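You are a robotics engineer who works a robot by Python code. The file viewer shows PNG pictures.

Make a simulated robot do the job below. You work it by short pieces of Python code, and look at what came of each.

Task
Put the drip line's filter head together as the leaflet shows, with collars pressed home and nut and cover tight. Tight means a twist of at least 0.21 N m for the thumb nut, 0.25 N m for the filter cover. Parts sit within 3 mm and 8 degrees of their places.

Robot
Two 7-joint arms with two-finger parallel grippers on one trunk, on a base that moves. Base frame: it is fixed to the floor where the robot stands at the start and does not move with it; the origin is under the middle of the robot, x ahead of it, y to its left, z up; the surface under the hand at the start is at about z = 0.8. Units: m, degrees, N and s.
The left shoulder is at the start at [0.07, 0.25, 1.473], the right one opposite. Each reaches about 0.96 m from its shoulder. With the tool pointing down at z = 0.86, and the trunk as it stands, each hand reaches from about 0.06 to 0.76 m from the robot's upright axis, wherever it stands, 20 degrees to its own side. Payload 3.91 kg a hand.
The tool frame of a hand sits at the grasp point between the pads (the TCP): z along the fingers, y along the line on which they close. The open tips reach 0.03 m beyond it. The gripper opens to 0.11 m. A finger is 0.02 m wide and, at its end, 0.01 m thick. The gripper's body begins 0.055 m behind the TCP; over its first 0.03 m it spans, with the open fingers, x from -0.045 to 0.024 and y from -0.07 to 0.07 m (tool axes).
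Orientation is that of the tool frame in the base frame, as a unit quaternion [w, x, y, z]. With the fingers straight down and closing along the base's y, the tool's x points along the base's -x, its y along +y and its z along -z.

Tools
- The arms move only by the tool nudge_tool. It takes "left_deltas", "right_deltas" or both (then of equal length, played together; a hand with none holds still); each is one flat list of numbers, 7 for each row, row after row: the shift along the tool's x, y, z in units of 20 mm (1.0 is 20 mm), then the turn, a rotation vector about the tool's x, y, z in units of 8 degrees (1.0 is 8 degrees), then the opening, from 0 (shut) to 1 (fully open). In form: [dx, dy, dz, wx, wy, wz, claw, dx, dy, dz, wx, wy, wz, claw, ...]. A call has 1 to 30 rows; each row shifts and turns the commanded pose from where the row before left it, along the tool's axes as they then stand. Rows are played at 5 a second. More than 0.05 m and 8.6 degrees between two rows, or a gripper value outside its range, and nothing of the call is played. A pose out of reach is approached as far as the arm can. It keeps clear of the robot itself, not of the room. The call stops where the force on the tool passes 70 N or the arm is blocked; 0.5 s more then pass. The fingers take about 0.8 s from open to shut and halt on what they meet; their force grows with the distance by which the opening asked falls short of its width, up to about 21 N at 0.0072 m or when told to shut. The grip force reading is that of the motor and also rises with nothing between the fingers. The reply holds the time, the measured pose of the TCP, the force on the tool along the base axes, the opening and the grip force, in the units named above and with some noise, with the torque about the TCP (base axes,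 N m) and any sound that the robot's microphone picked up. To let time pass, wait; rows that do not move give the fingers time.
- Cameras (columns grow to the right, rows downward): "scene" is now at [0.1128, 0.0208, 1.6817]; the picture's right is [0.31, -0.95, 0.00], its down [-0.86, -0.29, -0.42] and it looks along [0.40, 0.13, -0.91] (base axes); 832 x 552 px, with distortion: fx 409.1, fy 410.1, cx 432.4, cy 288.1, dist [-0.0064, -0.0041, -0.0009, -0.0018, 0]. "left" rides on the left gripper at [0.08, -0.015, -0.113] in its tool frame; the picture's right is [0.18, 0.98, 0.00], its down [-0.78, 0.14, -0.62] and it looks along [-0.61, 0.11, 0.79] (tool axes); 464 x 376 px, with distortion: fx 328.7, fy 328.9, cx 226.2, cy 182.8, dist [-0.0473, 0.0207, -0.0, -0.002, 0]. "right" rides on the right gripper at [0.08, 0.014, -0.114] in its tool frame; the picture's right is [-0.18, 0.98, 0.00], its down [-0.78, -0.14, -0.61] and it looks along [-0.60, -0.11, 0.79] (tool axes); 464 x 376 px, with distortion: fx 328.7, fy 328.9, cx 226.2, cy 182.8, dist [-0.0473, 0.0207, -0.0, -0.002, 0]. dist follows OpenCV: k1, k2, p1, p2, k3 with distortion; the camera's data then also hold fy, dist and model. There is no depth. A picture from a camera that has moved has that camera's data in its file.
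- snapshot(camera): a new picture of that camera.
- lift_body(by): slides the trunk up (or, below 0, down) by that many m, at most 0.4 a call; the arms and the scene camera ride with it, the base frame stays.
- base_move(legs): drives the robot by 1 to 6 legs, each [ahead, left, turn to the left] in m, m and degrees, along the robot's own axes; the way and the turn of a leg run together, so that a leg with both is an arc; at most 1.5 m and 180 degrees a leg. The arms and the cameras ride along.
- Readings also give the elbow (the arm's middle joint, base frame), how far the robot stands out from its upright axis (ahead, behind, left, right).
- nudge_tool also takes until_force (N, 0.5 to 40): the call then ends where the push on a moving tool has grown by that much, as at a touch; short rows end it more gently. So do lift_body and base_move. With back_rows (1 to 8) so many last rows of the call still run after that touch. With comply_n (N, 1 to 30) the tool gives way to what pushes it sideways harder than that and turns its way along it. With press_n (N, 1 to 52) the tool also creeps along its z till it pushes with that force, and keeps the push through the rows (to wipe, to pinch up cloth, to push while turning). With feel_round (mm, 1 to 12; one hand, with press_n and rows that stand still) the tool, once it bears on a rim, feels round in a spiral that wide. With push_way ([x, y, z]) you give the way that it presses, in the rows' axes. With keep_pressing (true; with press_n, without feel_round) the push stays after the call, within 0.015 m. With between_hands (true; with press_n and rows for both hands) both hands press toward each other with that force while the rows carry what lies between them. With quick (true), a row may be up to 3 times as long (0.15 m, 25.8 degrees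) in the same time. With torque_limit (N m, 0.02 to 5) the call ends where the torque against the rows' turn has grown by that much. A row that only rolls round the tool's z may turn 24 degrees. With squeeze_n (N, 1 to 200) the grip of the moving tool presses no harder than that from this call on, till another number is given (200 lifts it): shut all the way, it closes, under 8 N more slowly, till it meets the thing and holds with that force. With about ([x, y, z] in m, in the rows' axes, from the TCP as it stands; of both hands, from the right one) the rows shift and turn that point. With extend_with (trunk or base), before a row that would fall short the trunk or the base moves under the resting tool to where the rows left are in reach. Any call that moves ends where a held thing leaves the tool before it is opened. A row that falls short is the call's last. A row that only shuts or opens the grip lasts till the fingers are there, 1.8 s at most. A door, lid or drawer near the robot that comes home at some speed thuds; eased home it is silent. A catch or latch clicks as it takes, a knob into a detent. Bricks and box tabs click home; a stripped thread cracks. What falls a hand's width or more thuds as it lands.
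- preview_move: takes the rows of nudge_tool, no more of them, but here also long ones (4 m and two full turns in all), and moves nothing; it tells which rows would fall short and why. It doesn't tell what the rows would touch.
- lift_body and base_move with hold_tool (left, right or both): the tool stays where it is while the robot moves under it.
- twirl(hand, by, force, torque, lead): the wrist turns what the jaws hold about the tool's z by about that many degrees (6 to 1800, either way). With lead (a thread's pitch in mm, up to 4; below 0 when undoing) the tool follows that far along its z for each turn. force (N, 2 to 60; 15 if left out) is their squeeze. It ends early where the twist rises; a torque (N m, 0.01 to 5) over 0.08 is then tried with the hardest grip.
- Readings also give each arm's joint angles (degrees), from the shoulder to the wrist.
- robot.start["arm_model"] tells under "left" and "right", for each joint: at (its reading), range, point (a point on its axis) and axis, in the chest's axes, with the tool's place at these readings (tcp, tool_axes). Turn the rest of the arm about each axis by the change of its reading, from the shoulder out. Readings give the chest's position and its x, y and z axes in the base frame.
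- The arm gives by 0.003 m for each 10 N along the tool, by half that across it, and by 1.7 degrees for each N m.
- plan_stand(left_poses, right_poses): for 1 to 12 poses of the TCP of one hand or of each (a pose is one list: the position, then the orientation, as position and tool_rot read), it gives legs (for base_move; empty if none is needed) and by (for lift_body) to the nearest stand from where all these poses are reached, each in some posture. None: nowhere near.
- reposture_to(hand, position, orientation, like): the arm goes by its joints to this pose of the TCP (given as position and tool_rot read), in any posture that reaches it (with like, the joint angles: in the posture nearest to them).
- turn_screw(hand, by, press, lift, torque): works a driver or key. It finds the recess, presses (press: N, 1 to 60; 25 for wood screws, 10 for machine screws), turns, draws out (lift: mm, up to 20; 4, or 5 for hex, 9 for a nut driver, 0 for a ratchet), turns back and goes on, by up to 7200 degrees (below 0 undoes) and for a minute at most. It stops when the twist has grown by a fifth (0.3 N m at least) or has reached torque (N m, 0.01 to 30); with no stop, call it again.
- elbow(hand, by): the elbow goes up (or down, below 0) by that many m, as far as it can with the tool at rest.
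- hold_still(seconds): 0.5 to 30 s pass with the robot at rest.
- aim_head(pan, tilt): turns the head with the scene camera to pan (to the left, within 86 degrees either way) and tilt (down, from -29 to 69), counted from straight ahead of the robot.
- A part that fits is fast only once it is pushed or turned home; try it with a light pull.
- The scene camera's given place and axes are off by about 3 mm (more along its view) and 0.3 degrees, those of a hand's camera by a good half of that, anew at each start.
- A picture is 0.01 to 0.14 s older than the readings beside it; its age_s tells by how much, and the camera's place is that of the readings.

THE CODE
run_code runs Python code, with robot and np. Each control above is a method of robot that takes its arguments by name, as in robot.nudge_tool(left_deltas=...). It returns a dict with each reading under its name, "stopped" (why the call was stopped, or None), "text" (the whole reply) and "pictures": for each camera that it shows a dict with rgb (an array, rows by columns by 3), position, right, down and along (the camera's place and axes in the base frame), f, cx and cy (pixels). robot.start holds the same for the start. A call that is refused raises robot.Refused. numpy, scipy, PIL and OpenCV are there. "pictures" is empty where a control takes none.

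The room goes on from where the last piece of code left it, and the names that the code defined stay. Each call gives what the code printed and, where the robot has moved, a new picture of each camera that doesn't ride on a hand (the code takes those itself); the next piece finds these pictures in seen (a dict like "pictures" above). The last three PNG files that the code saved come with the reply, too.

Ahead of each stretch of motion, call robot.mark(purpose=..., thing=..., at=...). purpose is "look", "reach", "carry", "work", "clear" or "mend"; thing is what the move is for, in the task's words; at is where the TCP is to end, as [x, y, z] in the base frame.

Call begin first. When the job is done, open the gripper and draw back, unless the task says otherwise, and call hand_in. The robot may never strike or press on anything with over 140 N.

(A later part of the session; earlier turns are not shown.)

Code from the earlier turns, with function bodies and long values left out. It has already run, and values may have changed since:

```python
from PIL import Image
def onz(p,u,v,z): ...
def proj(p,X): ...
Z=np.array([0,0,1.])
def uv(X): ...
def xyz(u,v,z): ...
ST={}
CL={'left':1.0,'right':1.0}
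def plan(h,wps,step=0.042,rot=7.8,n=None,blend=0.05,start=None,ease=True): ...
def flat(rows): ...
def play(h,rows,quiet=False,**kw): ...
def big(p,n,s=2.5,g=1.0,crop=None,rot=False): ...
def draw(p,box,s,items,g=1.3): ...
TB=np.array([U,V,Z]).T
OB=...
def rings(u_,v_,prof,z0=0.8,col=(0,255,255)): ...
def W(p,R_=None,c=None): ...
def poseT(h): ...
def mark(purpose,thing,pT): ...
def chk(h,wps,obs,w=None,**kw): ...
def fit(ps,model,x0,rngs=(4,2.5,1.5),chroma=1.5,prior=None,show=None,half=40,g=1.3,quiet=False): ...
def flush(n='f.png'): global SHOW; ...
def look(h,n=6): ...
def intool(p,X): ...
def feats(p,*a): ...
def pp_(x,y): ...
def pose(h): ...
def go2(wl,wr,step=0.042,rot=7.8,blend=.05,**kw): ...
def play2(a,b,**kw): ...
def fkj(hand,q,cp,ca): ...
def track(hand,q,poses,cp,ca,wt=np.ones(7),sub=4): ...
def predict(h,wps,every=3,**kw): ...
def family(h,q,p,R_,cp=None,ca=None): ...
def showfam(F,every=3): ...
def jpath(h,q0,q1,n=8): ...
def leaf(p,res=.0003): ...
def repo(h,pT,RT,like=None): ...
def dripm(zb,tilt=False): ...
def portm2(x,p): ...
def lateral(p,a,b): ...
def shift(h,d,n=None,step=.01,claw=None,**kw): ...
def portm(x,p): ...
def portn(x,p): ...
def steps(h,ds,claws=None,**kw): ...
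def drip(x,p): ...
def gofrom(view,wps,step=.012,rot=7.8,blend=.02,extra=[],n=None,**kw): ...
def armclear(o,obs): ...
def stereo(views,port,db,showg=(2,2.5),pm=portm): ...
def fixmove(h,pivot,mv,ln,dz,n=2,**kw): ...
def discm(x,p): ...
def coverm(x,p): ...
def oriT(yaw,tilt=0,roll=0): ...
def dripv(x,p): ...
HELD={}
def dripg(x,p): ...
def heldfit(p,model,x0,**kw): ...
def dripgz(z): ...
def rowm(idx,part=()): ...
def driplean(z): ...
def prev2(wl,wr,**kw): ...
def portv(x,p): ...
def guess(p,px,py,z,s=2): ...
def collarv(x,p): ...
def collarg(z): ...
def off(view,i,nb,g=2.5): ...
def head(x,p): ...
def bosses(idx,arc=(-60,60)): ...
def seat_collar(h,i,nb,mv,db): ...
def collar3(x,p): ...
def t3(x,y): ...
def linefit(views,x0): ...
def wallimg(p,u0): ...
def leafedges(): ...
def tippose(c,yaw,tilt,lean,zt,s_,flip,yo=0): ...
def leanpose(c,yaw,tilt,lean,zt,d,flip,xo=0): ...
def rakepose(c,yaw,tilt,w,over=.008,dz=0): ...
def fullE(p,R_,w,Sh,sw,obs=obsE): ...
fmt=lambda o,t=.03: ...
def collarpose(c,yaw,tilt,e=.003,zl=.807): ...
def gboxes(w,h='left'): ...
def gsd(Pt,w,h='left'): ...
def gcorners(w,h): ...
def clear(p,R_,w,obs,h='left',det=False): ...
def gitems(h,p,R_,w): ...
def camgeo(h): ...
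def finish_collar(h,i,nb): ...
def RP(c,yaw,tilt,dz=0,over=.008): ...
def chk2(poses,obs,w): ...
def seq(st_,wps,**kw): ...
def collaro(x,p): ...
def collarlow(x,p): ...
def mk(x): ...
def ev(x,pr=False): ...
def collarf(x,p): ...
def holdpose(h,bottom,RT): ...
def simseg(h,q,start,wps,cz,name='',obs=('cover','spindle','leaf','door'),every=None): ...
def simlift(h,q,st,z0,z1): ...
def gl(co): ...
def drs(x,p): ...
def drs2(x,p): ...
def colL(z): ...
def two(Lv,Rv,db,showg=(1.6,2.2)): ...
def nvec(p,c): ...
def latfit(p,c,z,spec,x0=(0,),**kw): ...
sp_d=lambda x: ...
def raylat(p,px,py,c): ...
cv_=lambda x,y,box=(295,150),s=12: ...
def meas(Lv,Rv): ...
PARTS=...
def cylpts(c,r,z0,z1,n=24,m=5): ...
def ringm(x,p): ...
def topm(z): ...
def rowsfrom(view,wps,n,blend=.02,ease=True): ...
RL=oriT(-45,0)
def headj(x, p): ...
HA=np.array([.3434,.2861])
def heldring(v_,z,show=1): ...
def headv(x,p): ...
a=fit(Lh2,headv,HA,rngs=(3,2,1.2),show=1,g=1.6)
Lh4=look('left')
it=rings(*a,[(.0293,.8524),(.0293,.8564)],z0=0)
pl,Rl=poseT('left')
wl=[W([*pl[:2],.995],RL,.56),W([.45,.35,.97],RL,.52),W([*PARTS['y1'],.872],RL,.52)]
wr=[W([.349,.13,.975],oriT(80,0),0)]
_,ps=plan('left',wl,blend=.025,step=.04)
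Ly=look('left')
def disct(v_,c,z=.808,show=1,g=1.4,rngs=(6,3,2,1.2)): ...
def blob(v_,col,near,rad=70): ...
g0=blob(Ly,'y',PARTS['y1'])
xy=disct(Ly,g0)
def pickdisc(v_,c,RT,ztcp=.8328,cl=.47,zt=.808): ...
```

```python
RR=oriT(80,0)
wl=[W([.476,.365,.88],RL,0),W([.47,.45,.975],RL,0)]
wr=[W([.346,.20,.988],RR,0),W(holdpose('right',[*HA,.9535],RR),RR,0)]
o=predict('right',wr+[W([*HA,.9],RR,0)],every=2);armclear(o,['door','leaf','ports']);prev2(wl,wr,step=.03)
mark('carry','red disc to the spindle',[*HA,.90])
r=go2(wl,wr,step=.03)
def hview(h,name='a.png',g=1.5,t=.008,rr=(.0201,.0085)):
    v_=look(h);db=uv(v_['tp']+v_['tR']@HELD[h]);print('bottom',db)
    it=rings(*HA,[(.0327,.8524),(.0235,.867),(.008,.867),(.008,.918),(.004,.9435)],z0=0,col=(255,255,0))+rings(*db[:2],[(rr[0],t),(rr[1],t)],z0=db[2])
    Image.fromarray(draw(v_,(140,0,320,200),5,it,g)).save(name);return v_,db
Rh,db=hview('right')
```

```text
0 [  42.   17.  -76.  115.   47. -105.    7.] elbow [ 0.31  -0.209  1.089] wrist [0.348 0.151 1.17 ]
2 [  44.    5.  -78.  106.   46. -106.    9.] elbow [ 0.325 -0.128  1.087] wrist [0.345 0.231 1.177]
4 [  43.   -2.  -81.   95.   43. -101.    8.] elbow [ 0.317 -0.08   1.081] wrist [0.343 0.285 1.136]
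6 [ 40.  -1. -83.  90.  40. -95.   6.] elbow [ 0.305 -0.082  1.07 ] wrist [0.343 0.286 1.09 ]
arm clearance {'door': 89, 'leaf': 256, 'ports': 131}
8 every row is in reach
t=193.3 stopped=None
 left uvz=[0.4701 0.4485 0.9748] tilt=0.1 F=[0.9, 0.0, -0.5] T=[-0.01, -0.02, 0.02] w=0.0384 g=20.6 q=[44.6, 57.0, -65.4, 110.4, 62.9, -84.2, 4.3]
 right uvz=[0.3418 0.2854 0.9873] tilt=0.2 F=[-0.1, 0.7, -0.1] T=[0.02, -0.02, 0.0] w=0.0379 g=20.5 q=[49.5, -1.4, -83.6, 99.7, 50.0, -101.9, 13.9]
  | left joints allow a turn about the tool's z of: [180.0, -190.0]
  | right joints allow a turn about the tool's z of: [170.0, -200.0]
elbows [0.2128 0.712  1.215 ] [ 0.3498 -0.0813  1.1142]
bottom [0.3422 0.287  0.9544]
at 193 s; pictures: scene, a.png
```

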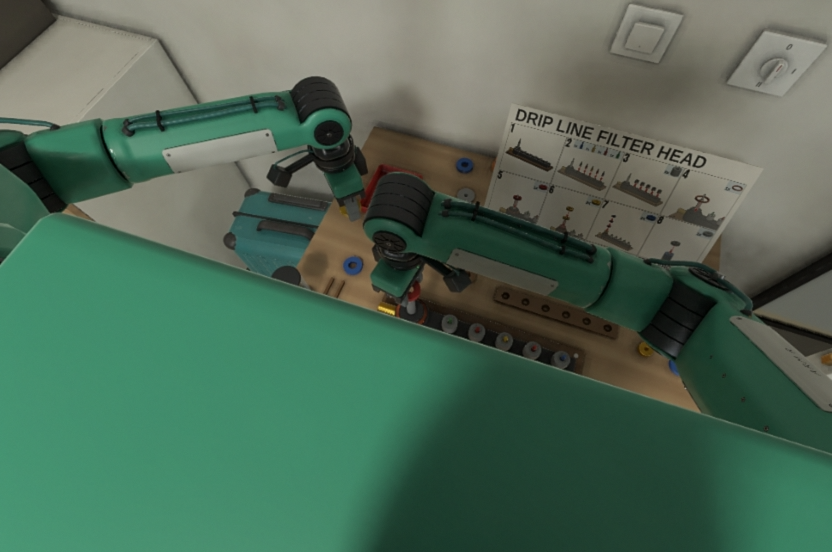

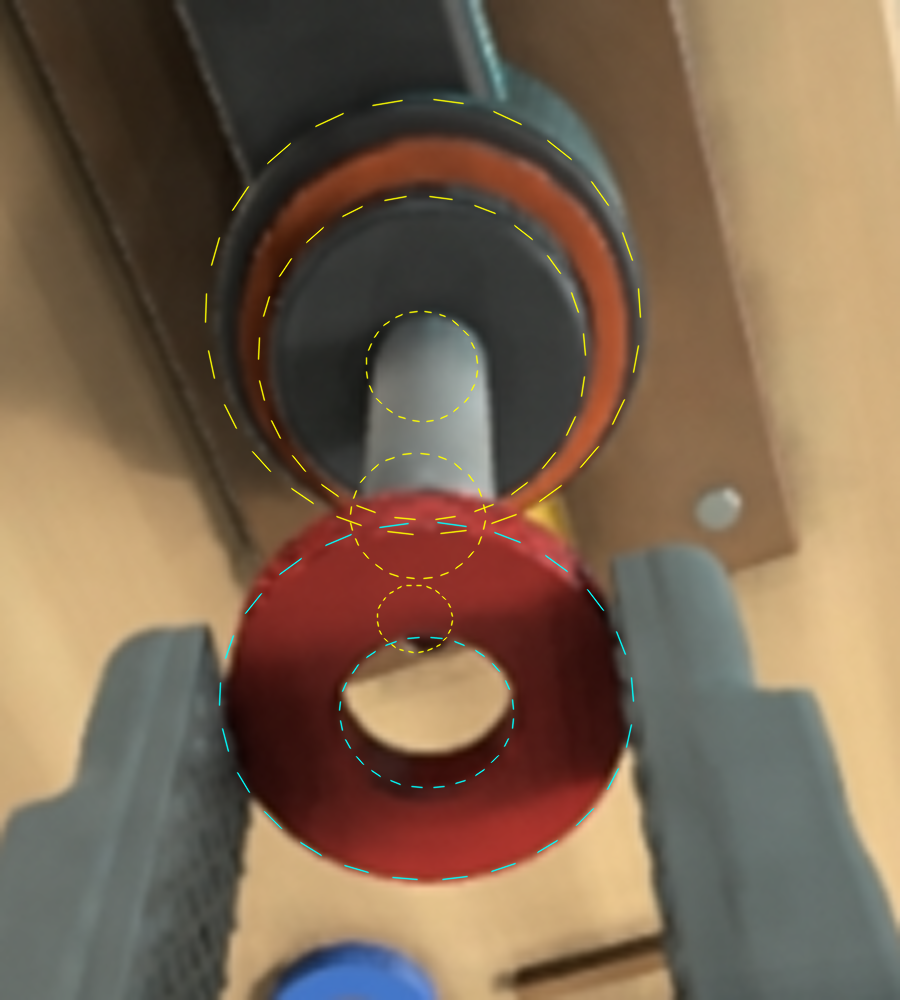

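```python
def headr(zs0=.867,zs1=.90,ring=True,base=True,Rb=None):
    def m(x,p):
        sp=[('s',.008,zs0+.004,.008,zs1)]
        if base: sp+=[('c',.008,zs0,(-70,70))]
        if ring: sp+=[('c',.0293,.8515,(-60,60)),('c',.0293,.8555,[(65,110),(250,295)])]
        if Rb: sp+=[('c',Rb[0],Rb[1],Rb[2])]
        return xyz(x[0],x[1],x[2] if len(x)>2 else 0),Z,sp
    return m
a=fit(Rh,headr(zs1=.905),HA,rngs=(4,2,1.2),show=1,g=1.6,chroma=2)
a1=fit(Rh,headr(zs1=.905,ring=False),a,rngs=(2,1.2),show=1,g=1.6,chroma=2)
a3=fit(Rh,headr(zs1=.905),[*a,0],rngs=(2,1.2),chroma=2)
b=disct(Rh,db[:2],db[2]+.008,rngs=(2,1.2));print((a-b)*1000,(a1-b)*1000);flush()
```

```text
fit [0.3425 0.2871] med res 0.07
fit [0.3424 0.287 ] med res 0.09
fit [ 0.3425  0.2873 -0.0006] med res 0.03
fit [0.3422 0.2871] med res 0.00
[ 0.277  -0.0557] [ 0.2473 -0.1196]
at 193 s; pictures: f.png
```

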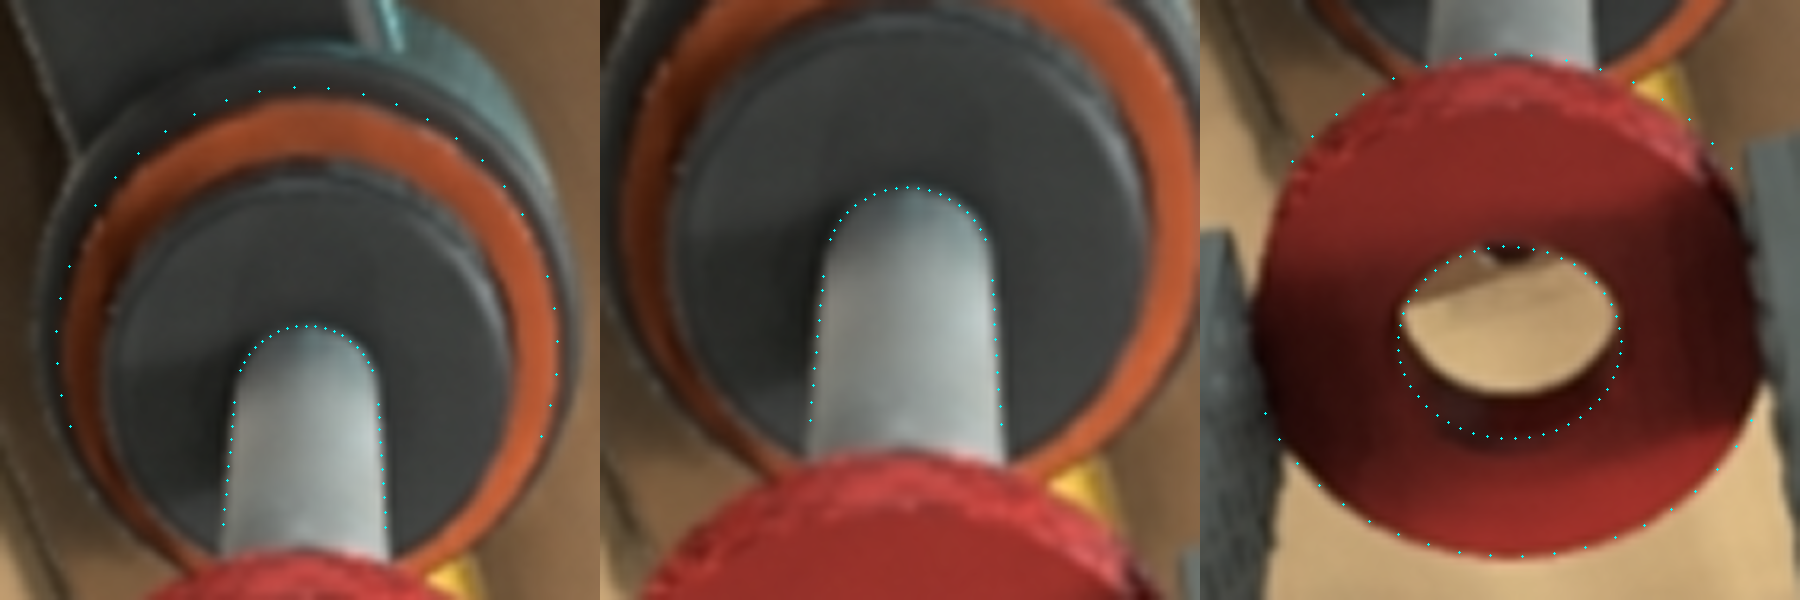

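```python
r=steps('right',[[.0003,0,-.008],[0,0,-.012],[0,0,-.007]])
Rh2,db=hview('right');big(Rh2,'b.png',9,1.8,(170,70,280,190))
def studm(x,p): return xyz(x[0],x[1],0),Z,[('c',.0039,.9439,(90,270)),('s',.004,.938,.004,.942)]
a=fit(Rh2,headr(zs1=.880),a,rngs=(4,2,1.2),show=1,g=1.6,chroma=2)
s_=fit(Rh2,studm,a,rngs=(3,2,1.2),show=1,g=1.6,chroma=2,half=25)
b=disct(Rh2,db[:2],db[2]+.008,rngs=(2,1.2));print((a-b)*1000,(s_-b)*1000);flush()
```

```text
t=194.9 stopped=None
 right uvz=[0.341  0.2844 0.9599] tilt=0.2 F=[-0.1, 0.5, -0.6] T=[-0.01, 0.0, 0.0] w=0.0379 g=21.4 q=[47.9, -0.8, -85.3, 97.7, 48.0, -99.1, 12.8]
  | right joints allow a turn about the tool's z of: [130.0, -200.0]
bottom [0.3419 0.2857 0.9274]
fit [0.3426 0.2871] med res 0.01
fit [0.3426 0.2866] med res 0.06
fit [0.3419 0.2858] med res 0.00
[0.7296 1.2909] [0.6844 0.7994]
at 195 s; pictures: scene, a.png, b.png, f.png
```

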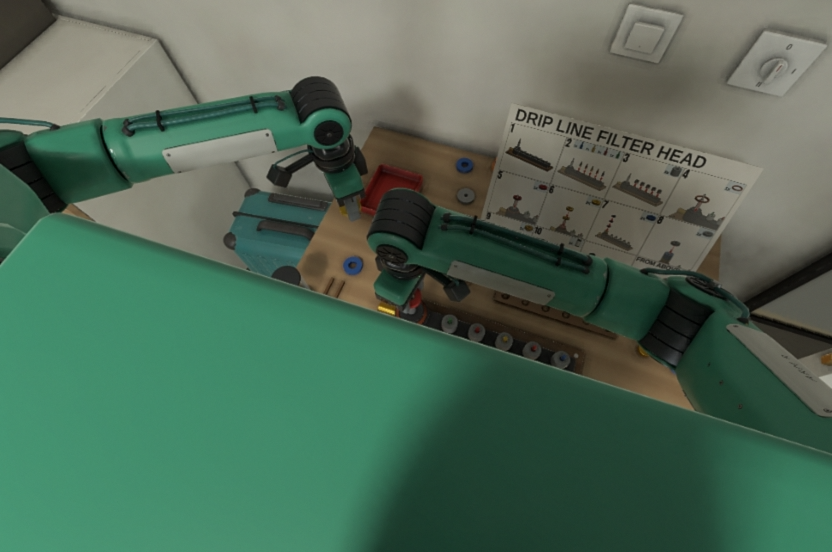

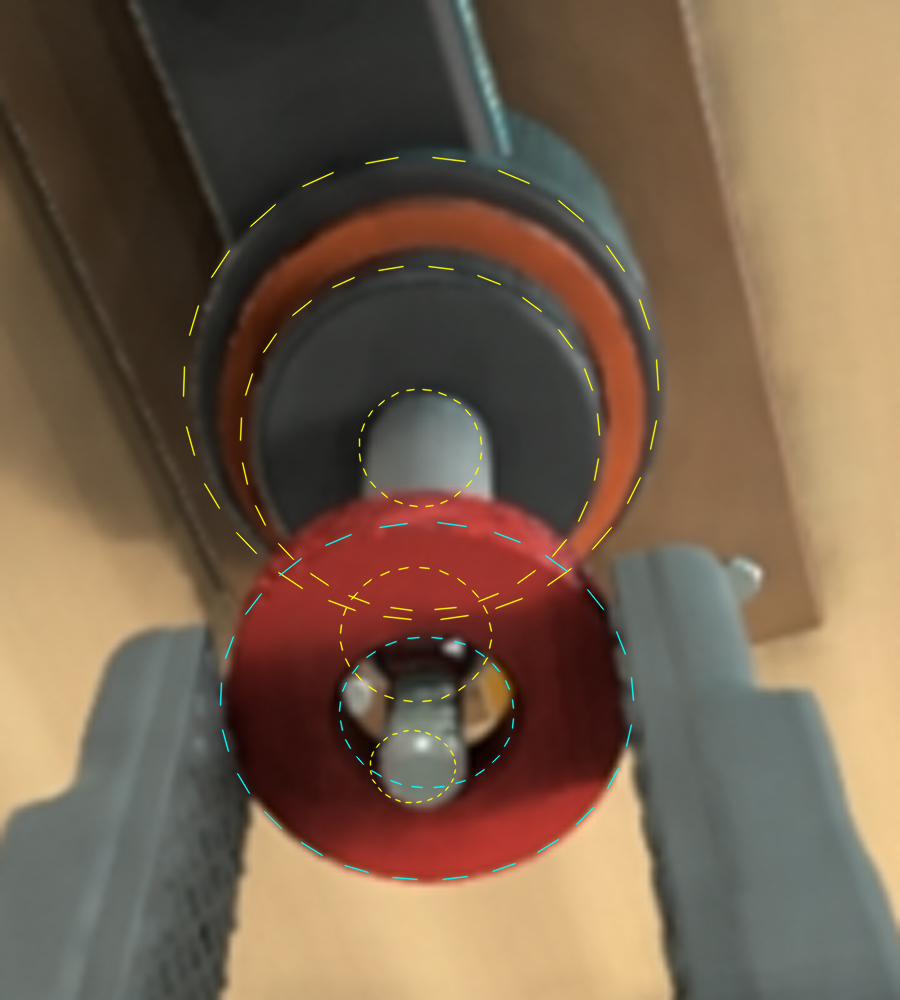

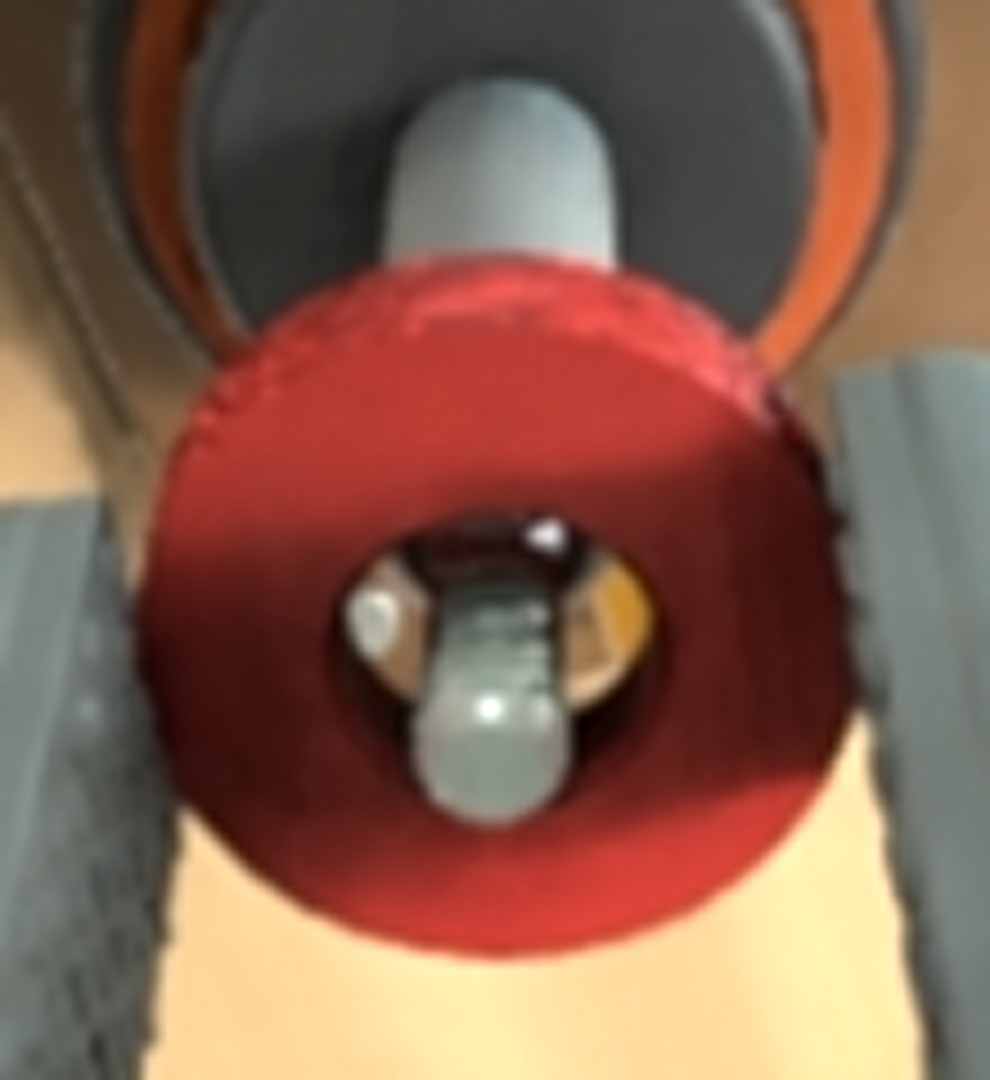

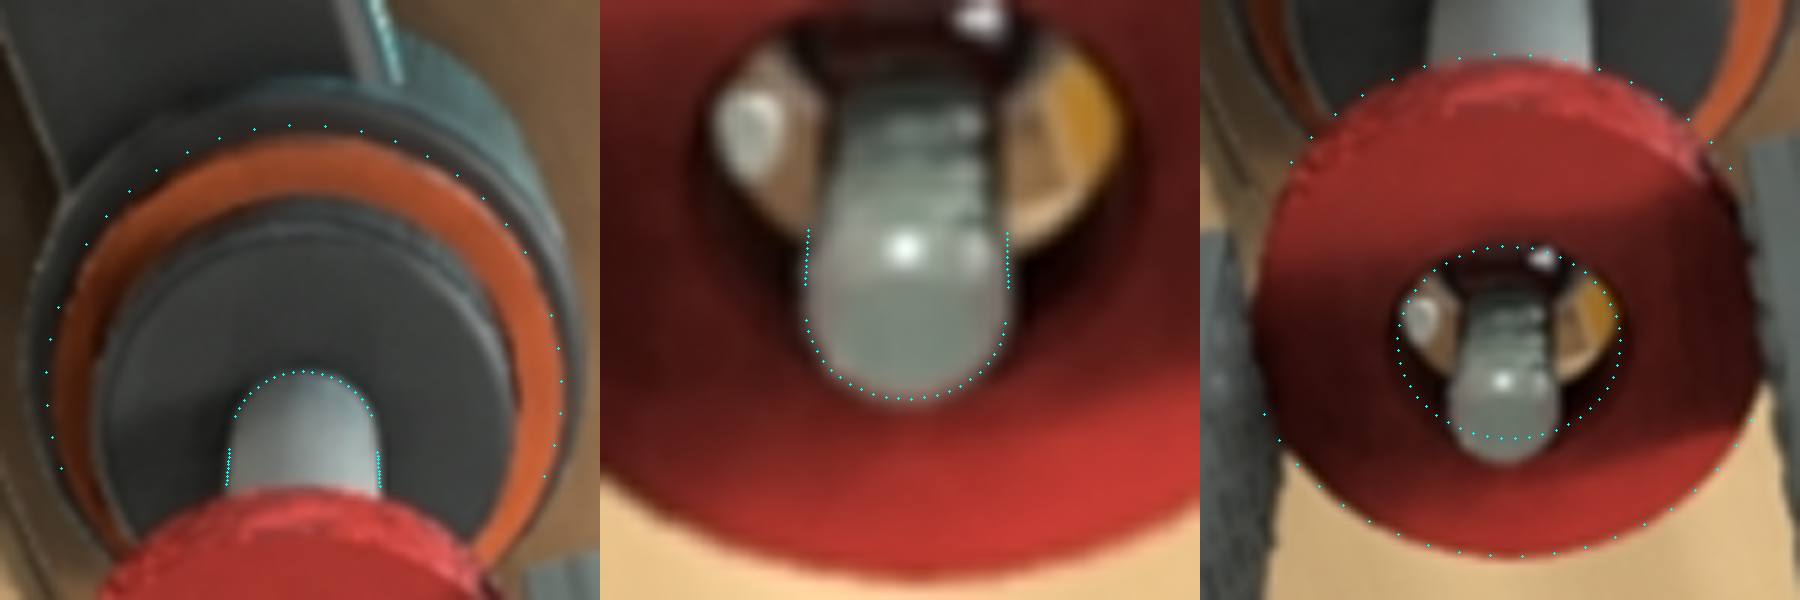

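```python
def slide(h,mv,z0,z1,uf=4,first=.003,extra=.002):
    L_=z0-first-z1;n=max(1,int(np.ceil((L_-.002)/.005)))
    rows=[[mv[0],mv[1],-first]]+[[0,0,-(L_-.002)/n]]*n+[[0,0,-(.002+extra)/2]]*2
    r=steps(h,rows,until_force=uf);v_=look(h);db=uv(v_['tp']+v_['tR']@HELD[h]);print('bottom',db);big(v_,'b.png',7,1.7,(150,50,310,210));return v_,db
Rh3,db=slide('right',(.0007,.001),db[2],.867)
```

```text
t=196.2 stopped=stopped in row 4 (right hand): the force on the tool changed by as much as was asked; the commanded pose now lies on the row's line, as far along as the tool got
 right uvz=[0.3433 0.2868 0.952 ] tilt=0.2 F=[-0.5, -1.1, 0.5] T=[-0.04, 0.0, -0.02] w=0.0379 g=20.7 q=[47.6, -1.0, -85.7, 96.5, 47.6, -98.2, 12.2]
  | right joints allow a turn about the tool's z of: [120.0, -200.0]
  | stopped in row 4 (right hand): the force on the tool changed by as much as was asked; the commanded pose now lies on the row's line, as far along as the tool got
bottom [0.3437 0.2892 0.9185]
at 196 s; pictures: scene, b.png
```

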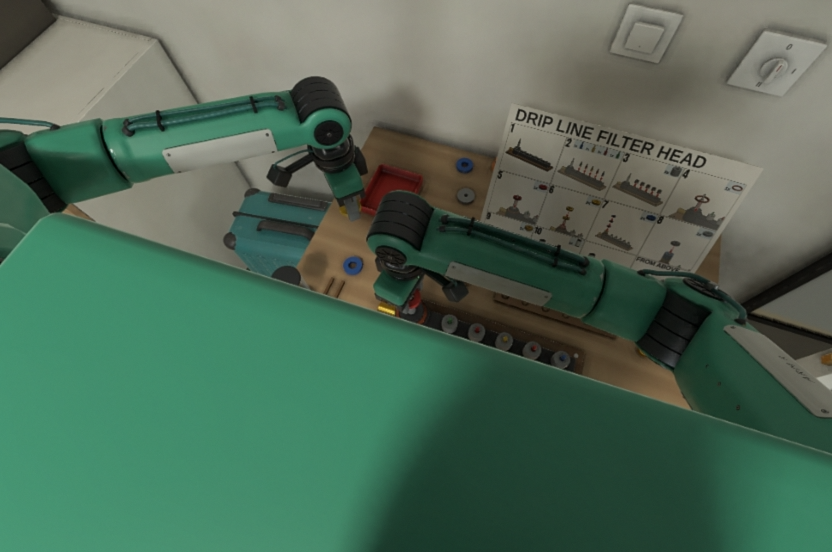

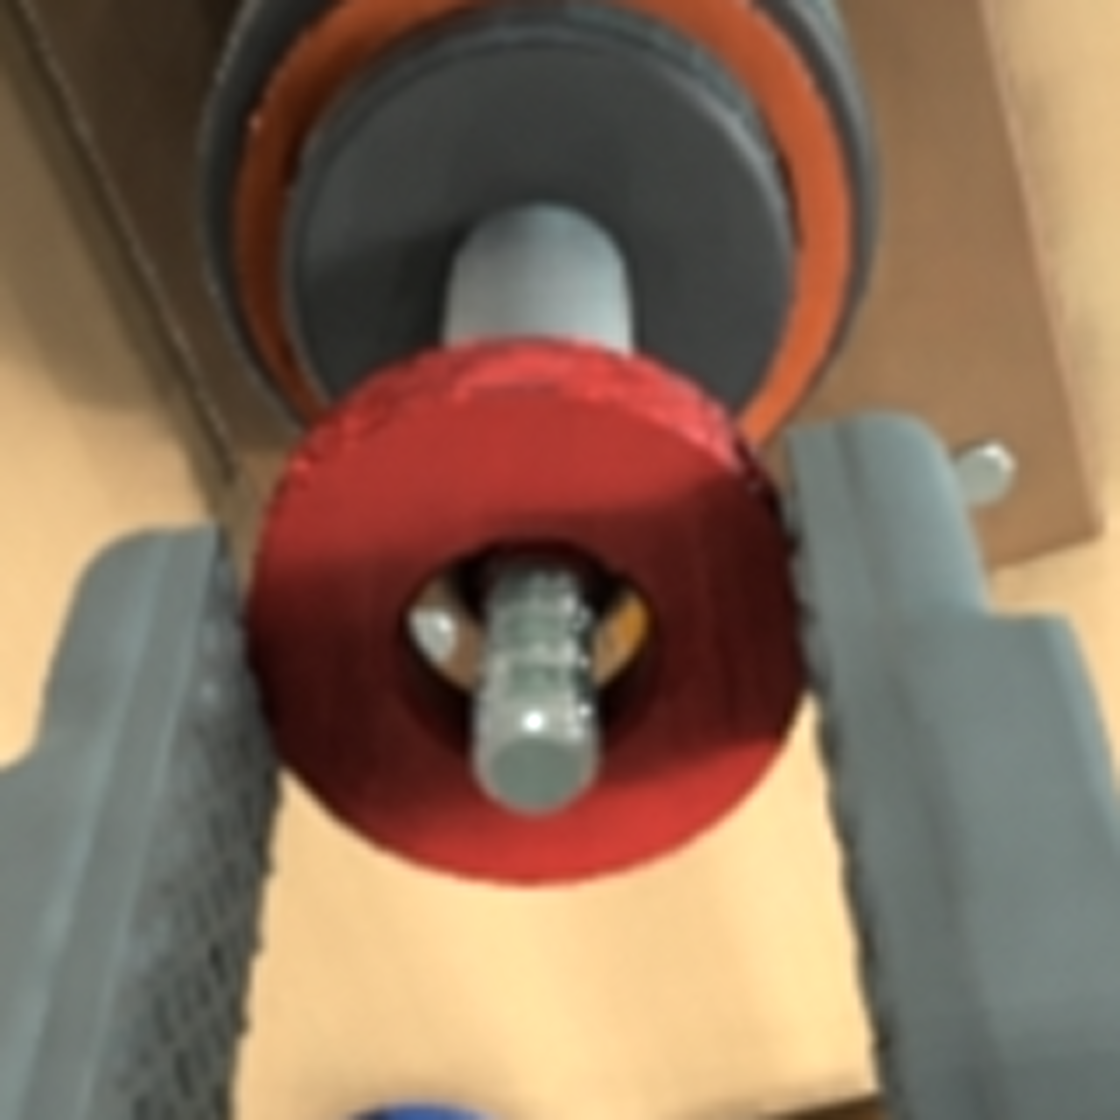

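```python
def offs_(v_,db,zb=.867,zs1=None,show=1,ring=True,zt=.008):
    s_=fit(v_,studm,HA,rngs=(5,3,2,1.2),show=show,g=1.6,chroma=2,half=25)
    a=fit(v_,headr(zb,zs1 or zb+.008,ring),s_,rngs=(3,2,1.2),show=show,g=1.6,chroma=2)
    b=disct(v_,db[:2],db[2]+zt,rngs=(2,1.2),show=show);print('spindle',(a-b)*1000,'stud',(s_-b)*1000);flush();return a-b,s_-b
m1,m2=offs_(Rh3,db)
```

```text
fit [0.3422 0.2872] med res 0.11
fit [0.3425 0.288 ] med res 0.02
fit [0.3437 0.2894] med res 0.00
spindle [-1.136  -1.4272] stud [-1.4405 -2.2531]
at 196 s; pictures: f.png
```

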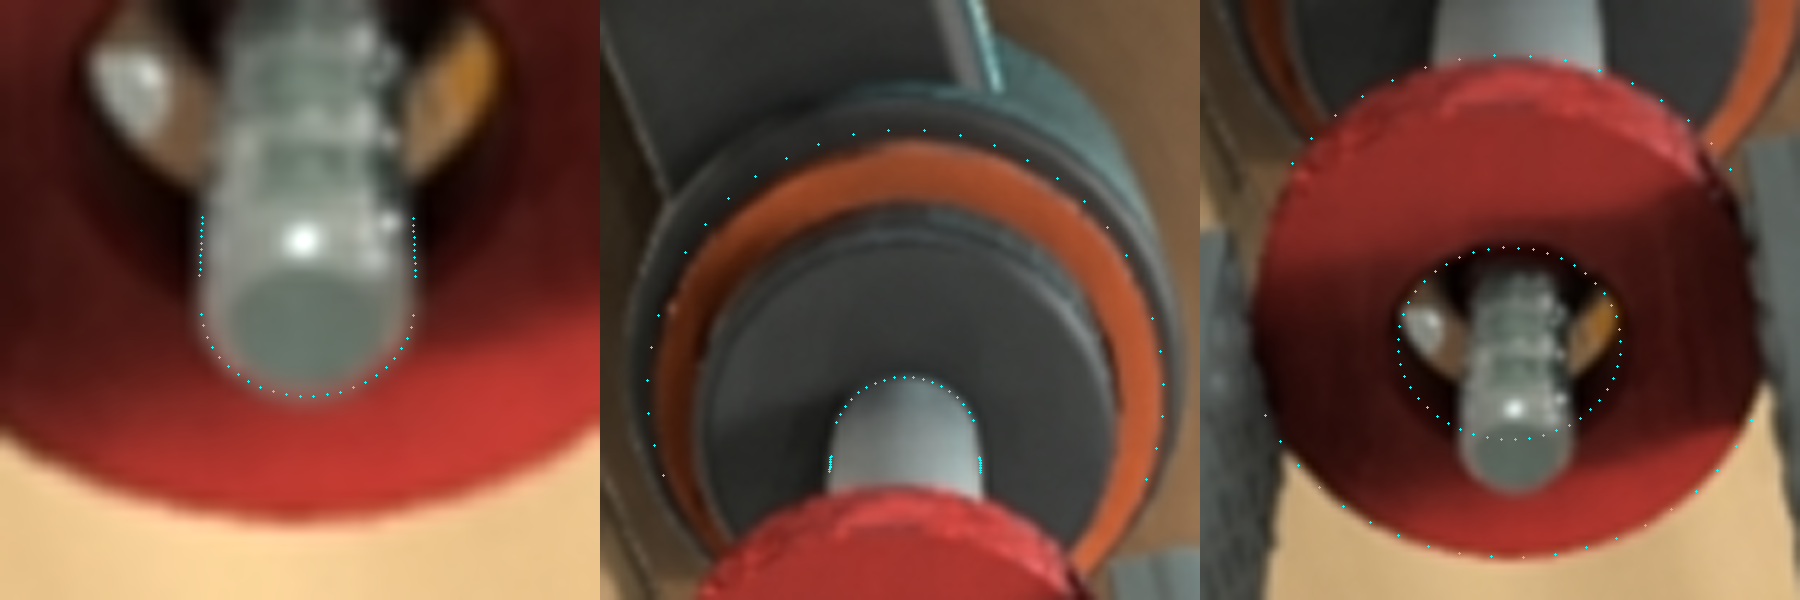

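```python
Rh4,db=slide('right',(-.0012,-.0017),db[2],.867,first=.0005,uf=5)
```

```text
t=199.4 stopped=stopped in row 13 (right hand): the force on the tool changed by as much as was asked; the commanded pose now lies on the row's line, as far along as the tool got
 right uvz=[0.3416 0.2837 0.8995] tilt=0.2 F=[-0.4, 0.1, -0.2] T=[0.04, -0.02, 0.0] w=0.0379 g=21.3 q=[44.7, -0.5, -88.4, 91.7, 44.3, -92.6, 10.0]
  | right joints allow a turn about the tool's z of: [130.0, -200.0]
  | stopped in row 13 (right hand): the force on the tool changed by as much as was asked; the commanded pose now lies on the row's line, as far along as the tool got
bottom [0.3425 0.2847 0.8665]
at 199 s; pictures: scene, b.png
```

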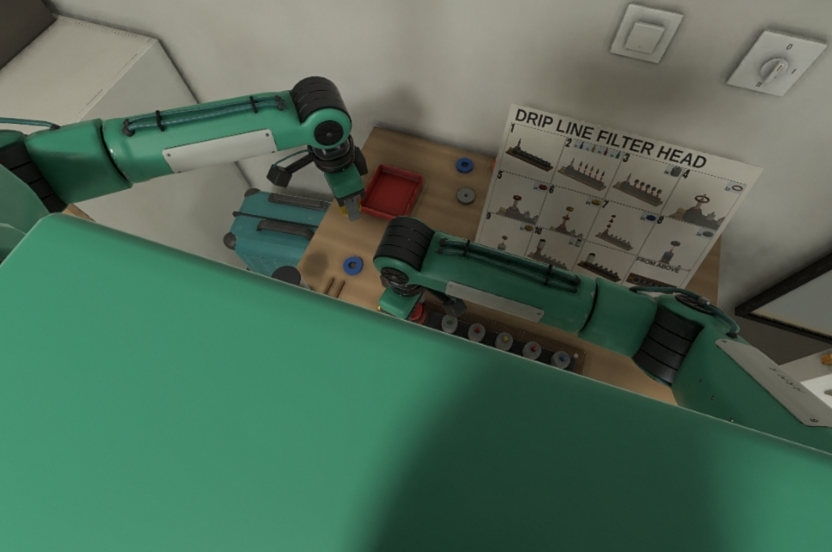

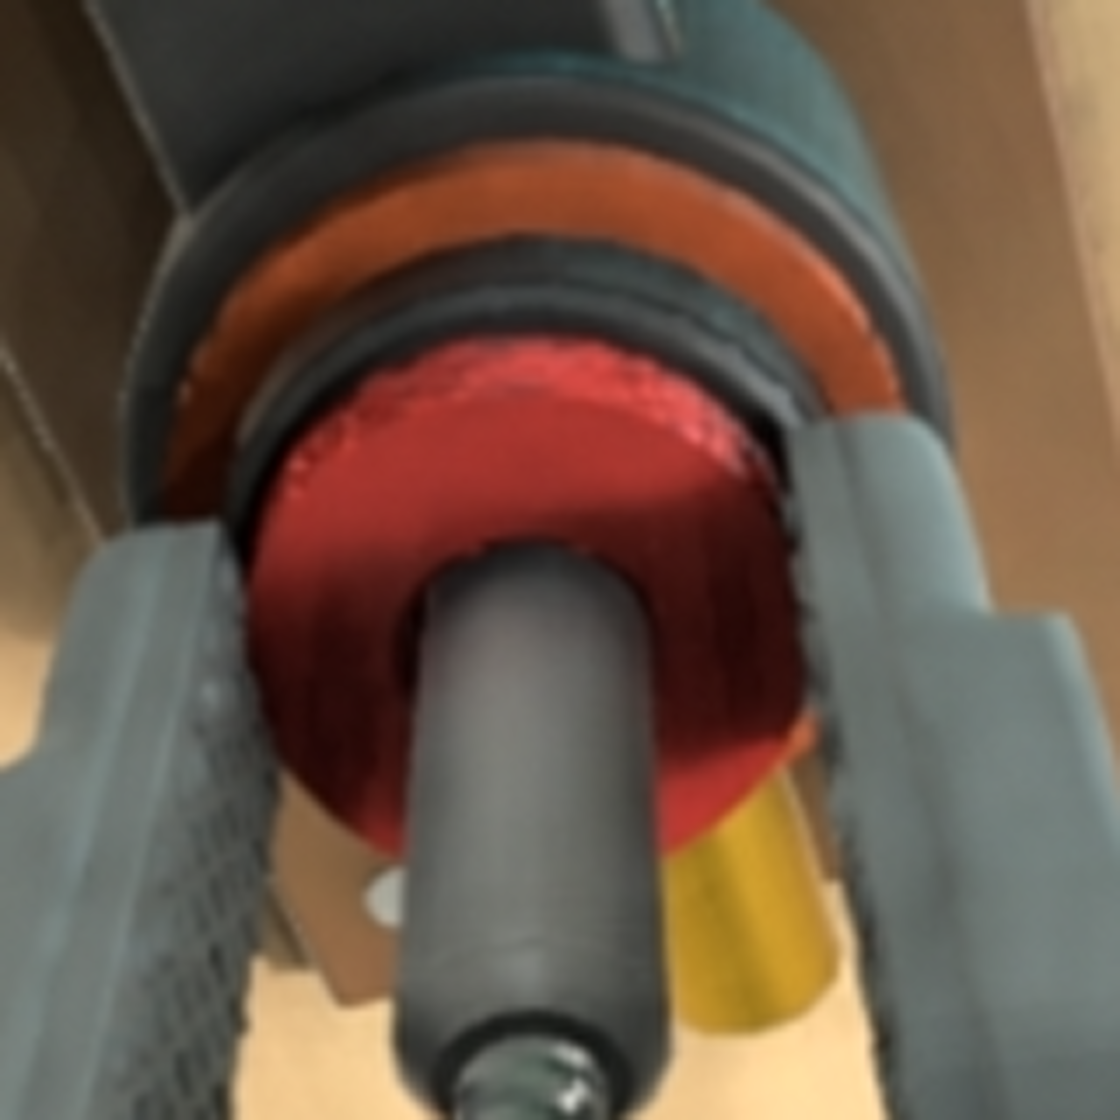

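```python
pr,Rr=poseT('right');CL['right']=.47
for yw in (80,50,20):
    wr=[W(pr+[0,0,.04],RR,.47),W([.328,.20,.955],RR,.5),W([.31,-.12,.93],oriT(yw,0),.52),W([*PARTS['y2'],.872],oriT(yw,0),.52)]
    o=predict('right',wr+[W([*PARTS['y2'],.832],oriT(yw,0),.52)],every=3);armclear(o,['door','leaf'])
    o=predict('right',wr[:2]+[W([.38,-.12,.93],oriT(yw,0),.52),W([*PARTS['b3'],.832],oriT(yw,0),.52)],every=30);armclear(o,['door','leaf'])
CL['right']=0
print(OB['door'].min(0),OB['door'].max(0))
```

```text
0 [ 46.  -1. -87.  93.  46. -95.  11.] elbow [ 0.332 -0.086  1.095] wrist [0.341 0.284 1.112]
3 [ 46.  15. -85. 113.  48. -98.  12.] elbow [ 0.328 -0.196  1.102] wrist [0.327 0.172 1.143]
6 [ 44.  34. -85. 124.  47. -93.   7.] elbow [ 0.285 -0.321  1.13 ] wrist [0.319 0.048 1.133]
9 [ 43.  55. -85. 129.  47. -81.  -3.] elbow [ 0.214 -0.427  1.192] wrist [ 0.312 -0.077  1.123]
12 [ 39.  70. -86. 124.  48. -65. -17.] elbow [ 0.144 -0.481  1.254] wrist [ 0.308 -0.195  1.085]
15 [ 35.  70. -88. 113.  48. -55. -23.] elbow [ 0.135 -0.481  1.248] wrist [ 0.307 -0.243  1.022]
arm clearance {'door': 38, 'leaf': 251}
0 [ 46.  -1. -87.  93.  46. -95.  11.] elbow [ 0.332 -0.086  1.095] wrist [0.341 0.284 1.112]
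15 [ 41.  61. -82. 100.  58. -60. -34.] elbow [ 0.187 -0.451  1.214] wrist [ 0.418 -0.233  1.022]
arm clearance {'door': 17, 'leaf': 175}
0 [ 46.  -1. -87.  93.  46. -95.  11.] elbow [ 0.332 -0.086  1.095] wrist [0.341 0.284 1.112]
3 [ 45.  15. -85. 113.  47. -99.  15.] elbow [ 0.325 -0.196  1.099] wrist [0.327 0.172 1.143]
6 [ 41.  34. -82. 124.  46. -95.  19.] elbow [ 0.273 -0.32   1.118] wrist [0.319 0.048 1.133]
9 [ 37.  54. -78. 129.  46. -84.  20.] elbow [ 0.197 -0.425  1.175] wrist [ 0.312 -0.077  1.123]
12 [ 32.  70. -78. 124.  48. -67.  11.] elbow [ 0.132 -0.48   1.242] wrist [ 0.308 -0.195  1.085]
15 [ 28.  70. -80. 113.  47. -56.   5.] elbow [ 0.122 -0.481  1.238] wrist [ 0.307 -0.243  1.022]
arm clearance {'door': 42, 'leaf': 251}
0 [ 46.  -1. -87.  93.  46. -95.  11.] elbow [ 0.332 -0.086  1.095] wrist [0.341 0.284 1.112]
15 [ 35.  60. -74. 100.  56. -63.  -6.] elbow [ 0.174 -0.449  1.199] wrist [ 0.418 -0.233  1.022]
arm clearance {'door': 20, 'leaf': 175}
0 [ 46.  -1. -87.  93.  46. -95.  11.] elbow [ 0.332 -0.086  1.095] wrist [0.341 0.284 1.112]
3 [ 45.  15. -84. 113.  47. -99.  17.] elbow [ 0.323 -0.196  1.097] wrist [0.327 0.172 1.143]
6 [ 38.  34. -78. 124.  44. -97.  32.] elbow [ 0.261 -0.317  1.105] wrist [0.319 0.048 1.133]
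9 [ 30.  53. -71. 129.  45. -87.  43.] elbow [ 0.18  -0.421  1.157] wrist [ 0.312 -0.076  1.123]
12 [ 24.  69. -69. 124.  48. -69.  39.] elbow [ 0.118 -0.478  1.229] wrist [ 0.308 -0.195  1.085]
15 [ 21.  69. -71. 113.  47. -59.  33.] elbow [ 0.108 -0.479  1.226] wrist [ 0.307 -0.243  1.022]
arm clearance {'door': 44, 'leaf': 251}
0 [ 46.  -1. -87.  93.  46. -95.  11.] elbow [ 0.332 -0.086  1.095] wrist [0.341 0.284 1.112]
15 [ 29.  59. -66. 100.  55. -66.  22.] elbow [ 0.159 -0.445  1.182] wrist [ 0.418 -0.233  1.022]
arm clearance {'door': 24, 'leaf': 175}
[ 0.325 -0.69   0.7  ] [ 0.43  -0.346  1.6  ]
at 199 s; pictures: none, as the robot has not moved
```

```python
def lowlike(h,q,pT,RT,score):
    F=family(h,q,TB@np.array(pT),TB@RT);return min(F,key=score),F
def jcheck(h,q0,q1,w,obs=('ports','spindle'),aobs=('door','leaf'),n=25):
    m={};o=[]
    for s_ in np.linspace(0,1,n):
        q=np.array(q0)+(np.array(q1)-q0)*s_;t,Rt,pts,_=fkj(h,q,ST['chest position'],ST['chest axes']);o.append((q,pts@TB))
        for k,v in clear(uv(t),TB.T@Rt,w,list(obs),h).items(): m[k]=min(m.get(k,9),v)
    print(fmt(m,.08));armclear(o,list(aobs))
CL['right']=.47
wr=[W(pr+[0,0,.04],RR,.47),W([.330,.215,.962],RR,.52)]
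o=predict('right',wr,every=9);qa=o[-1][0];CL['right']=0
RY=oriT(50,0)
F=family('right',[5,60,-45,115,45,-70,0],TB@np.array([*PARTS['y2'],.89]),TB@RY)
for q,pts,mg in F[::3]:
    if mg>10: print(np.round(q),np.round(pts[3],3),round(mg))
```

```text
0 [ 46.  -1. -87.  93.  46. -95.  10.] elbow [ 0.332 -0.086  1.094] wrist [0.341 0.284 1.11 ]
3 [  47.    9.  -85.  108.   48. -100.   13.] elbow [ 0.337 -0.152  1.101] wrist [0.33  0.215 1.152]
[  75.   72. -128.  121.   52.  -50.   15.] [ 0.175 -0.488  1.325] 19
[  66.   74. -117.  121.   52.  -53.   12.] [ 0.158 -0.491  1.312] 23
[  56.   75. -106.  121.   52.  -56.   10.] [ 0.144 -0.493  1.3  ] 23
[ 46.  75. -95. 121.  52. -58.   8.] [ 0.131 -0.494  1.289] 23
[ 37.  75. -84. 121.  51. -60.   6.] [ 0.119 -0.494  1.277] 23
[ 27.  75. -73. 121.  51. -62.   4.] [ 0.106 -0.493  1.266] 23
[ 17.  74. -62. 121.  50. -64.   2.] [ 0.093 -0.491  1.253] 23
[  8.  72. -51. 121.  50. -67.  -1.] [ 0.077 -0.487  1.237] 23
[ -1.  69. -40. 121.  49. -70.  -4.] [ 0.059 -0.481  1.218] 23
[ -8.  65. -29. 121.  47. -74.  -8.] [ 0.036 -0.469  1.193] 23
[-14.  59. -20. 121.  45. -80. -13.] [ 0.01  -0.45   1.161] 23
[-18.  51. -12. 121.  42. -85. -19.] [-0.015 -0.42   1.125] 23
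[-20.  43.  -5. 121.  37. -91. -26.] [-0.037 -0.381  1.088] 23
[-20.  34.   1. 121.  32. -97. -34.] [-0.051 -0.335  1.054] 18
[ -20.   25.    6.  121.   26. -101.  -42.] [-0.057 -0.285  1.026] 14
[ -18.   17.   11.  121.   20. -105.  -51.] [-0.055 -0.232  1.004] 10
at 199 s; pictures: none, as the robot has not moved
```

```python
for yw in (50,20):
  RY=oriT(yw,0)
  F=family('right',[5,60,-45,115,45,-70,0],TB@np.array([*PARTS['y2'],.885]),TB@RY)
  for zt in (1.16,1.09):
    qb=min([f for f in F if f[2]>10 and f[0][0]<30],key=lambda f:abs(f[1][3][2]-zt))[0];print(yw,np.round(qb));jcheck('right',qa,qb,.057)
jpath('right',qa,qb)
# and the way forward again from there
q,st_=simseg('right',qb,(TB@np.array([*PARTS['y2'],.885]),TB@RY),[W([.32,-.12,.95],oriT(60,0)),W([.34,.13,.98],RR),W([*HA,.985],RR)],1.371,'fwd',every=2)
```

```text
50 [-14.  58. -20. 120.  44. -79. -13.]
{'table': 28.9, 'ports': 1.9, 'spindle': 61.3}
arm clearance {'door': 92, 'leaf': 242}
50 [-20.  42.  -5. 120.  37. -91. -27.]
{'table': 40.6, 'ports': -3.5, 'spindle': 61.3}
arm clearance {'door': 92, 'leaf': 240}
20 [-14.  59. -21. 120.  45. -79.  17.]
{'table': 28.6, 'ports': -3.1, 'spindle': 61.3}
arm clearance {'door': 92, 'leaf': 242}
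20 [-20.  43.  -6. 120.  37. -90.   4.]
{'table': 39.3, 'ports': -4.6, 'spindle': 61.3}
arm clearance {'door': 92, 'leaf': 241}
tcp [0.33  0.215 0.962] tilt nan elbow [ 0.337 -0.152  1.101]
tcp [0.339 0.192 0.955] tilt 8 elbow [ 0.288 -0.187  1.063]
tcp [0.35  0.15  0.939] tilt 14 elbow [ 0.233 -0.221  1.036]
tcp [0.357 0.091 0.918] tilt 16 elbow [ 0.174 -0.256  1.022]
tcp [0.357 0.018 0.897] tilt 16 elbow [ 0.115 -0.29   1.021]
tcp [ 0.346 -0.066  0.88 ] tilt 13 elbow [ 0.058 -0.323  1.032]
tcp [ 0.328 -0.155  0.875] tilt 7 elbow [ 0.007 -0.354  1.056]
tcp [ 0.307 -0.243  0.885] tilt nan elbow [-0.036 -0.383  1.089]
    [-18.  43.  -8. 122.  37. -92.   3.] [-0.027 -0.387  1.085]
    [-11.  44. -16. 127.  37. -97.  -4.] [ 0.006 -0.387  1.079]
    [  -3.   41.  -26.  130.   36. -103.  -11.] [ 0.048 -0.373  1.064]
    [   7.   33.  -37.  130.   32. -111.  -14.] [ 0.101 -0.321  1.031]
    [  16.   24.  -49.  126.   31. -115.  -10.] [ 0.162 -0.266  1.019]
    [  26.   16.  -61.  119.   34. -115.   -5.] [ 0.226 -0.21   1.026]
    [  31.    6.  -66.  110.   33. -115.   -3.] [ 0.257 -0.135  1.031]
    [  33.   -4.  -68.  100.   32. -114.   -1.] [ 0.266 -0.067  1.041]
fwd [  33.   -6.  -69.   98.   31. -113.   -1.] elbow [ 0.268 -0.052  1.044] margin 0 err 0.000 {'cover': 296, 'spindle': 170, 'leaf': 285, 'door': 102}
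at 199 s; pictures: none, as the robot has not moved
```

```python
st_=pose('right');q0=ST['right_joint angles'];CL['right']=.47
for um,tl,yw in [(.315,0,50),(.29,0,50),(.29,0,10),(.29,-10,30),(.29,10,30),(.27,0,20),(.29,0,-10)]:
    wr=[W(pr+[0,0,.04],RR,.47),W([.328,.21,.945],oriT(75,0),.5),W([um,.05,.94],oriT(yw+10,tl),.52),W([um,-.12,.91],oriT(yw,tl/2),.52),W([*PARTS['y2'],.872],oriT(yw,0),.52)]
    simseg('right',q0,st_,wr,1.371,str((um,tl,yw)),obs=('door',))
CL['right']=0
```

```text
(0.315, 0, 50) [ 30.  73. -78. 119.  50. -60.   5.] elbow [ 0.116 -0.493  1.257] margin 16 err 0.000 {'door': 40}
(0.29, 0, 50) [ 31.  74. -79. 119.  50. -60.   6.] elbow [ 0.117 -0.493  1.259] margin 14 err 0.000 {'door': 41}
(0.29, 0, 10) [ 18.  72. -64. 119.  49. -63.  42.] elbow [ 0.096 -0.491  1.24 ] margin 12 err 0.000 {'door': 66}
(0.29, -10, 30) [ 23.  73. -70. 119.  49. -62.  24.] elbow [ 0.105 -0.492  1.248] margin 9 err 0.000 {'door': 48}
(0.29, 10, 30) [ 26.  73. -74. 119.  49. -61.  24.] elbow [ 0.11  -0.493  1.252] margin 12 err 0.000 {'door': 54}
(0.27, 0, 20) [ 22.  73. -69. 119.  49. -62.  33.] elbow [ 0.103 -0.492  1.246] margin 12 err 0.000 {'door': 61}
(0.29, 0, -10) [ 10.  71. -55. 119.  48. -66.  60.] elbow [ 0.083 -0.488  1.227] margin 10 err 0.000 {'door': 84}
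at 199 s; pictures: none, as the robot has not moved
```

```python
RY=oriT(0,0)
mark('clear','red disc on the spindle',pr+[0,-.07,.045])
r=play('right',[[0]*6+[.47]])
wr=[W(pr+[0,0,.04],RR,.47),W([.328,.21,.945],oriT(75,0),.5),W([.29,.05,.94],oriT(15,0),.52),W([.29,-.12,.91],RY,.52),W([*PARTS['y2'],.872],RY,.52)]
wl=[W([.42,.385,.988],RL,0),W(holdpose('left',[*HA,.9535],RL),RL,0)]
chk('right',wr,['spindle','ports'],blend=.03);o=predict('right',wr,every=5,blend=.03);armclear(o,['door'])
a_,_=plan('right',wr,blend=.03);b_,_=plan('left',wl,n=len(a_)-4);b_=[[0]*7]*4+b_
print(len(a_),robot.preview_move(left_deltas=flat(b_),right_deltas=flat(a_))['text'])
```

```text
t=200.0 stopped=None
 right uvz=[0.3421 0.2847 0.9005] tilt=0.2 F=[0.0, -0.2, -0.6] T=[0.03, 0.0, -0.03] w=0.0521 g=0.0 q=[44.7, -0.6, -88.4, 91.6, 44.3, -92.7, 9.9]
  | left_mean force: [-0.21, -0.12, 0.01]
  | right_mean force: [0.1, -0.31, 0.1]
  | right joints allow a turn about the tool's z of: [130.0, -200.0]
clearance {'table': 42.0, 'spindle': 11.6, 'ports': 23.3}
0 [ 46.  -1. -87.  93.  46. -95.  11.] elbow [ 0.332 -0.086  1.095] wrist [0.342 0.284 1.113]
5 [  39.   18.  -80.  116.   42. -102.   37.] elbow [ 0.289 -0.217  1.073] wrist [0.313 0.147 1.133]
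10 [  27.   34.  -70.  128.   37. -101.   64.] elbow [ 0.204 -0.321  1.07 ] wrist [0.29  0.035 1.127]
15 [ 16.  64. -61. 127.  43. -76.  60.] elbow [ 0.109 -0.464  1.192] wrist [ 0.296 -0.161  1.087]
18 [ 14.  72. -60. 119.  49. -64.  51.] elbow [ 0.09  -0.486  1.238] wrist [ 0.307 -0.243  1.062]
arm clearance {'door': 75}
19 every row is in reach
at 200 s; pictures: scene
```

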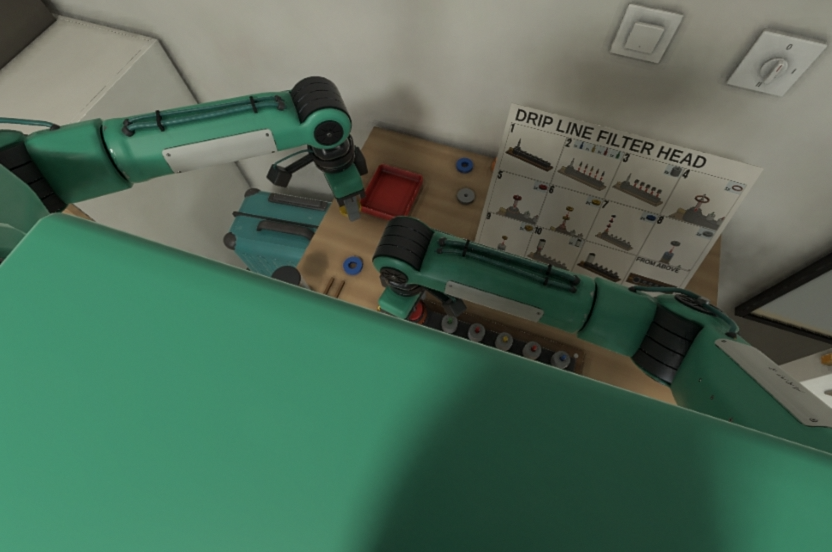

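```python
mark('carry','first yellow disc to the spindle (right hand: on to the second yellow disc)',[*HA,.906])
r=play2(b_,a_)
Lh5,db=hview('left');Ry=look('right');big(Ry,'b.png',2,1.4)
a=fit(Lh5,headr(.875,.905),HA,rngs=(4,2,1.2),show=1,g=1.6,chroma=2);b=disct(Lh5,db[:2],db[2]+.008,rngs=(2,1.2));print((a-b)*1000)
g0=blob(Ry,'y',PARTS['y2']);xy2=disct(Ry,g0);flush()
```

```text
t=204.9 stopped=None
 left uvz=[0.3419 0.2857 0.9833] tilt=0.1 F=[0.4, 0.0, 0.9] T=[-0.01, -0.01, 0.0] w=0.0384 g=20.6 q=[39.9, 42.4, -71.9, 129.0, 50.8, -97.4, 32.7]
 right uvz=[ 0.3066 -0.242   0.8714] tilt=0.3 F=[0.2, -0.2, -0.1] T=[0.02, 0.0, -0.02] w=0.0568 g=0.1 q=[13.6, 71.8, -59.3, 119.3, 48.8, -64.0, 51.0]
  | left joints allow a turn about the tool's z of: [220.0, -160.0]
  | right joints allow a turn about the tool's z of: [200.0, -230.0]
elbows [0.2458 0.6441 1.1376] [ 0.0883 -0.4865  1.2372]
bottom [0.3419 0.285  0.9536]
fit [0.3416 0.2854] med res 0.07
fit [0.3421 0.285 ] med res 0.00
[-0.4978  0.4556]
fit [ 0.3049 -0.2395] med res 0.07
at 205 s; pictures: scene, a.png, b.png, f.png
```

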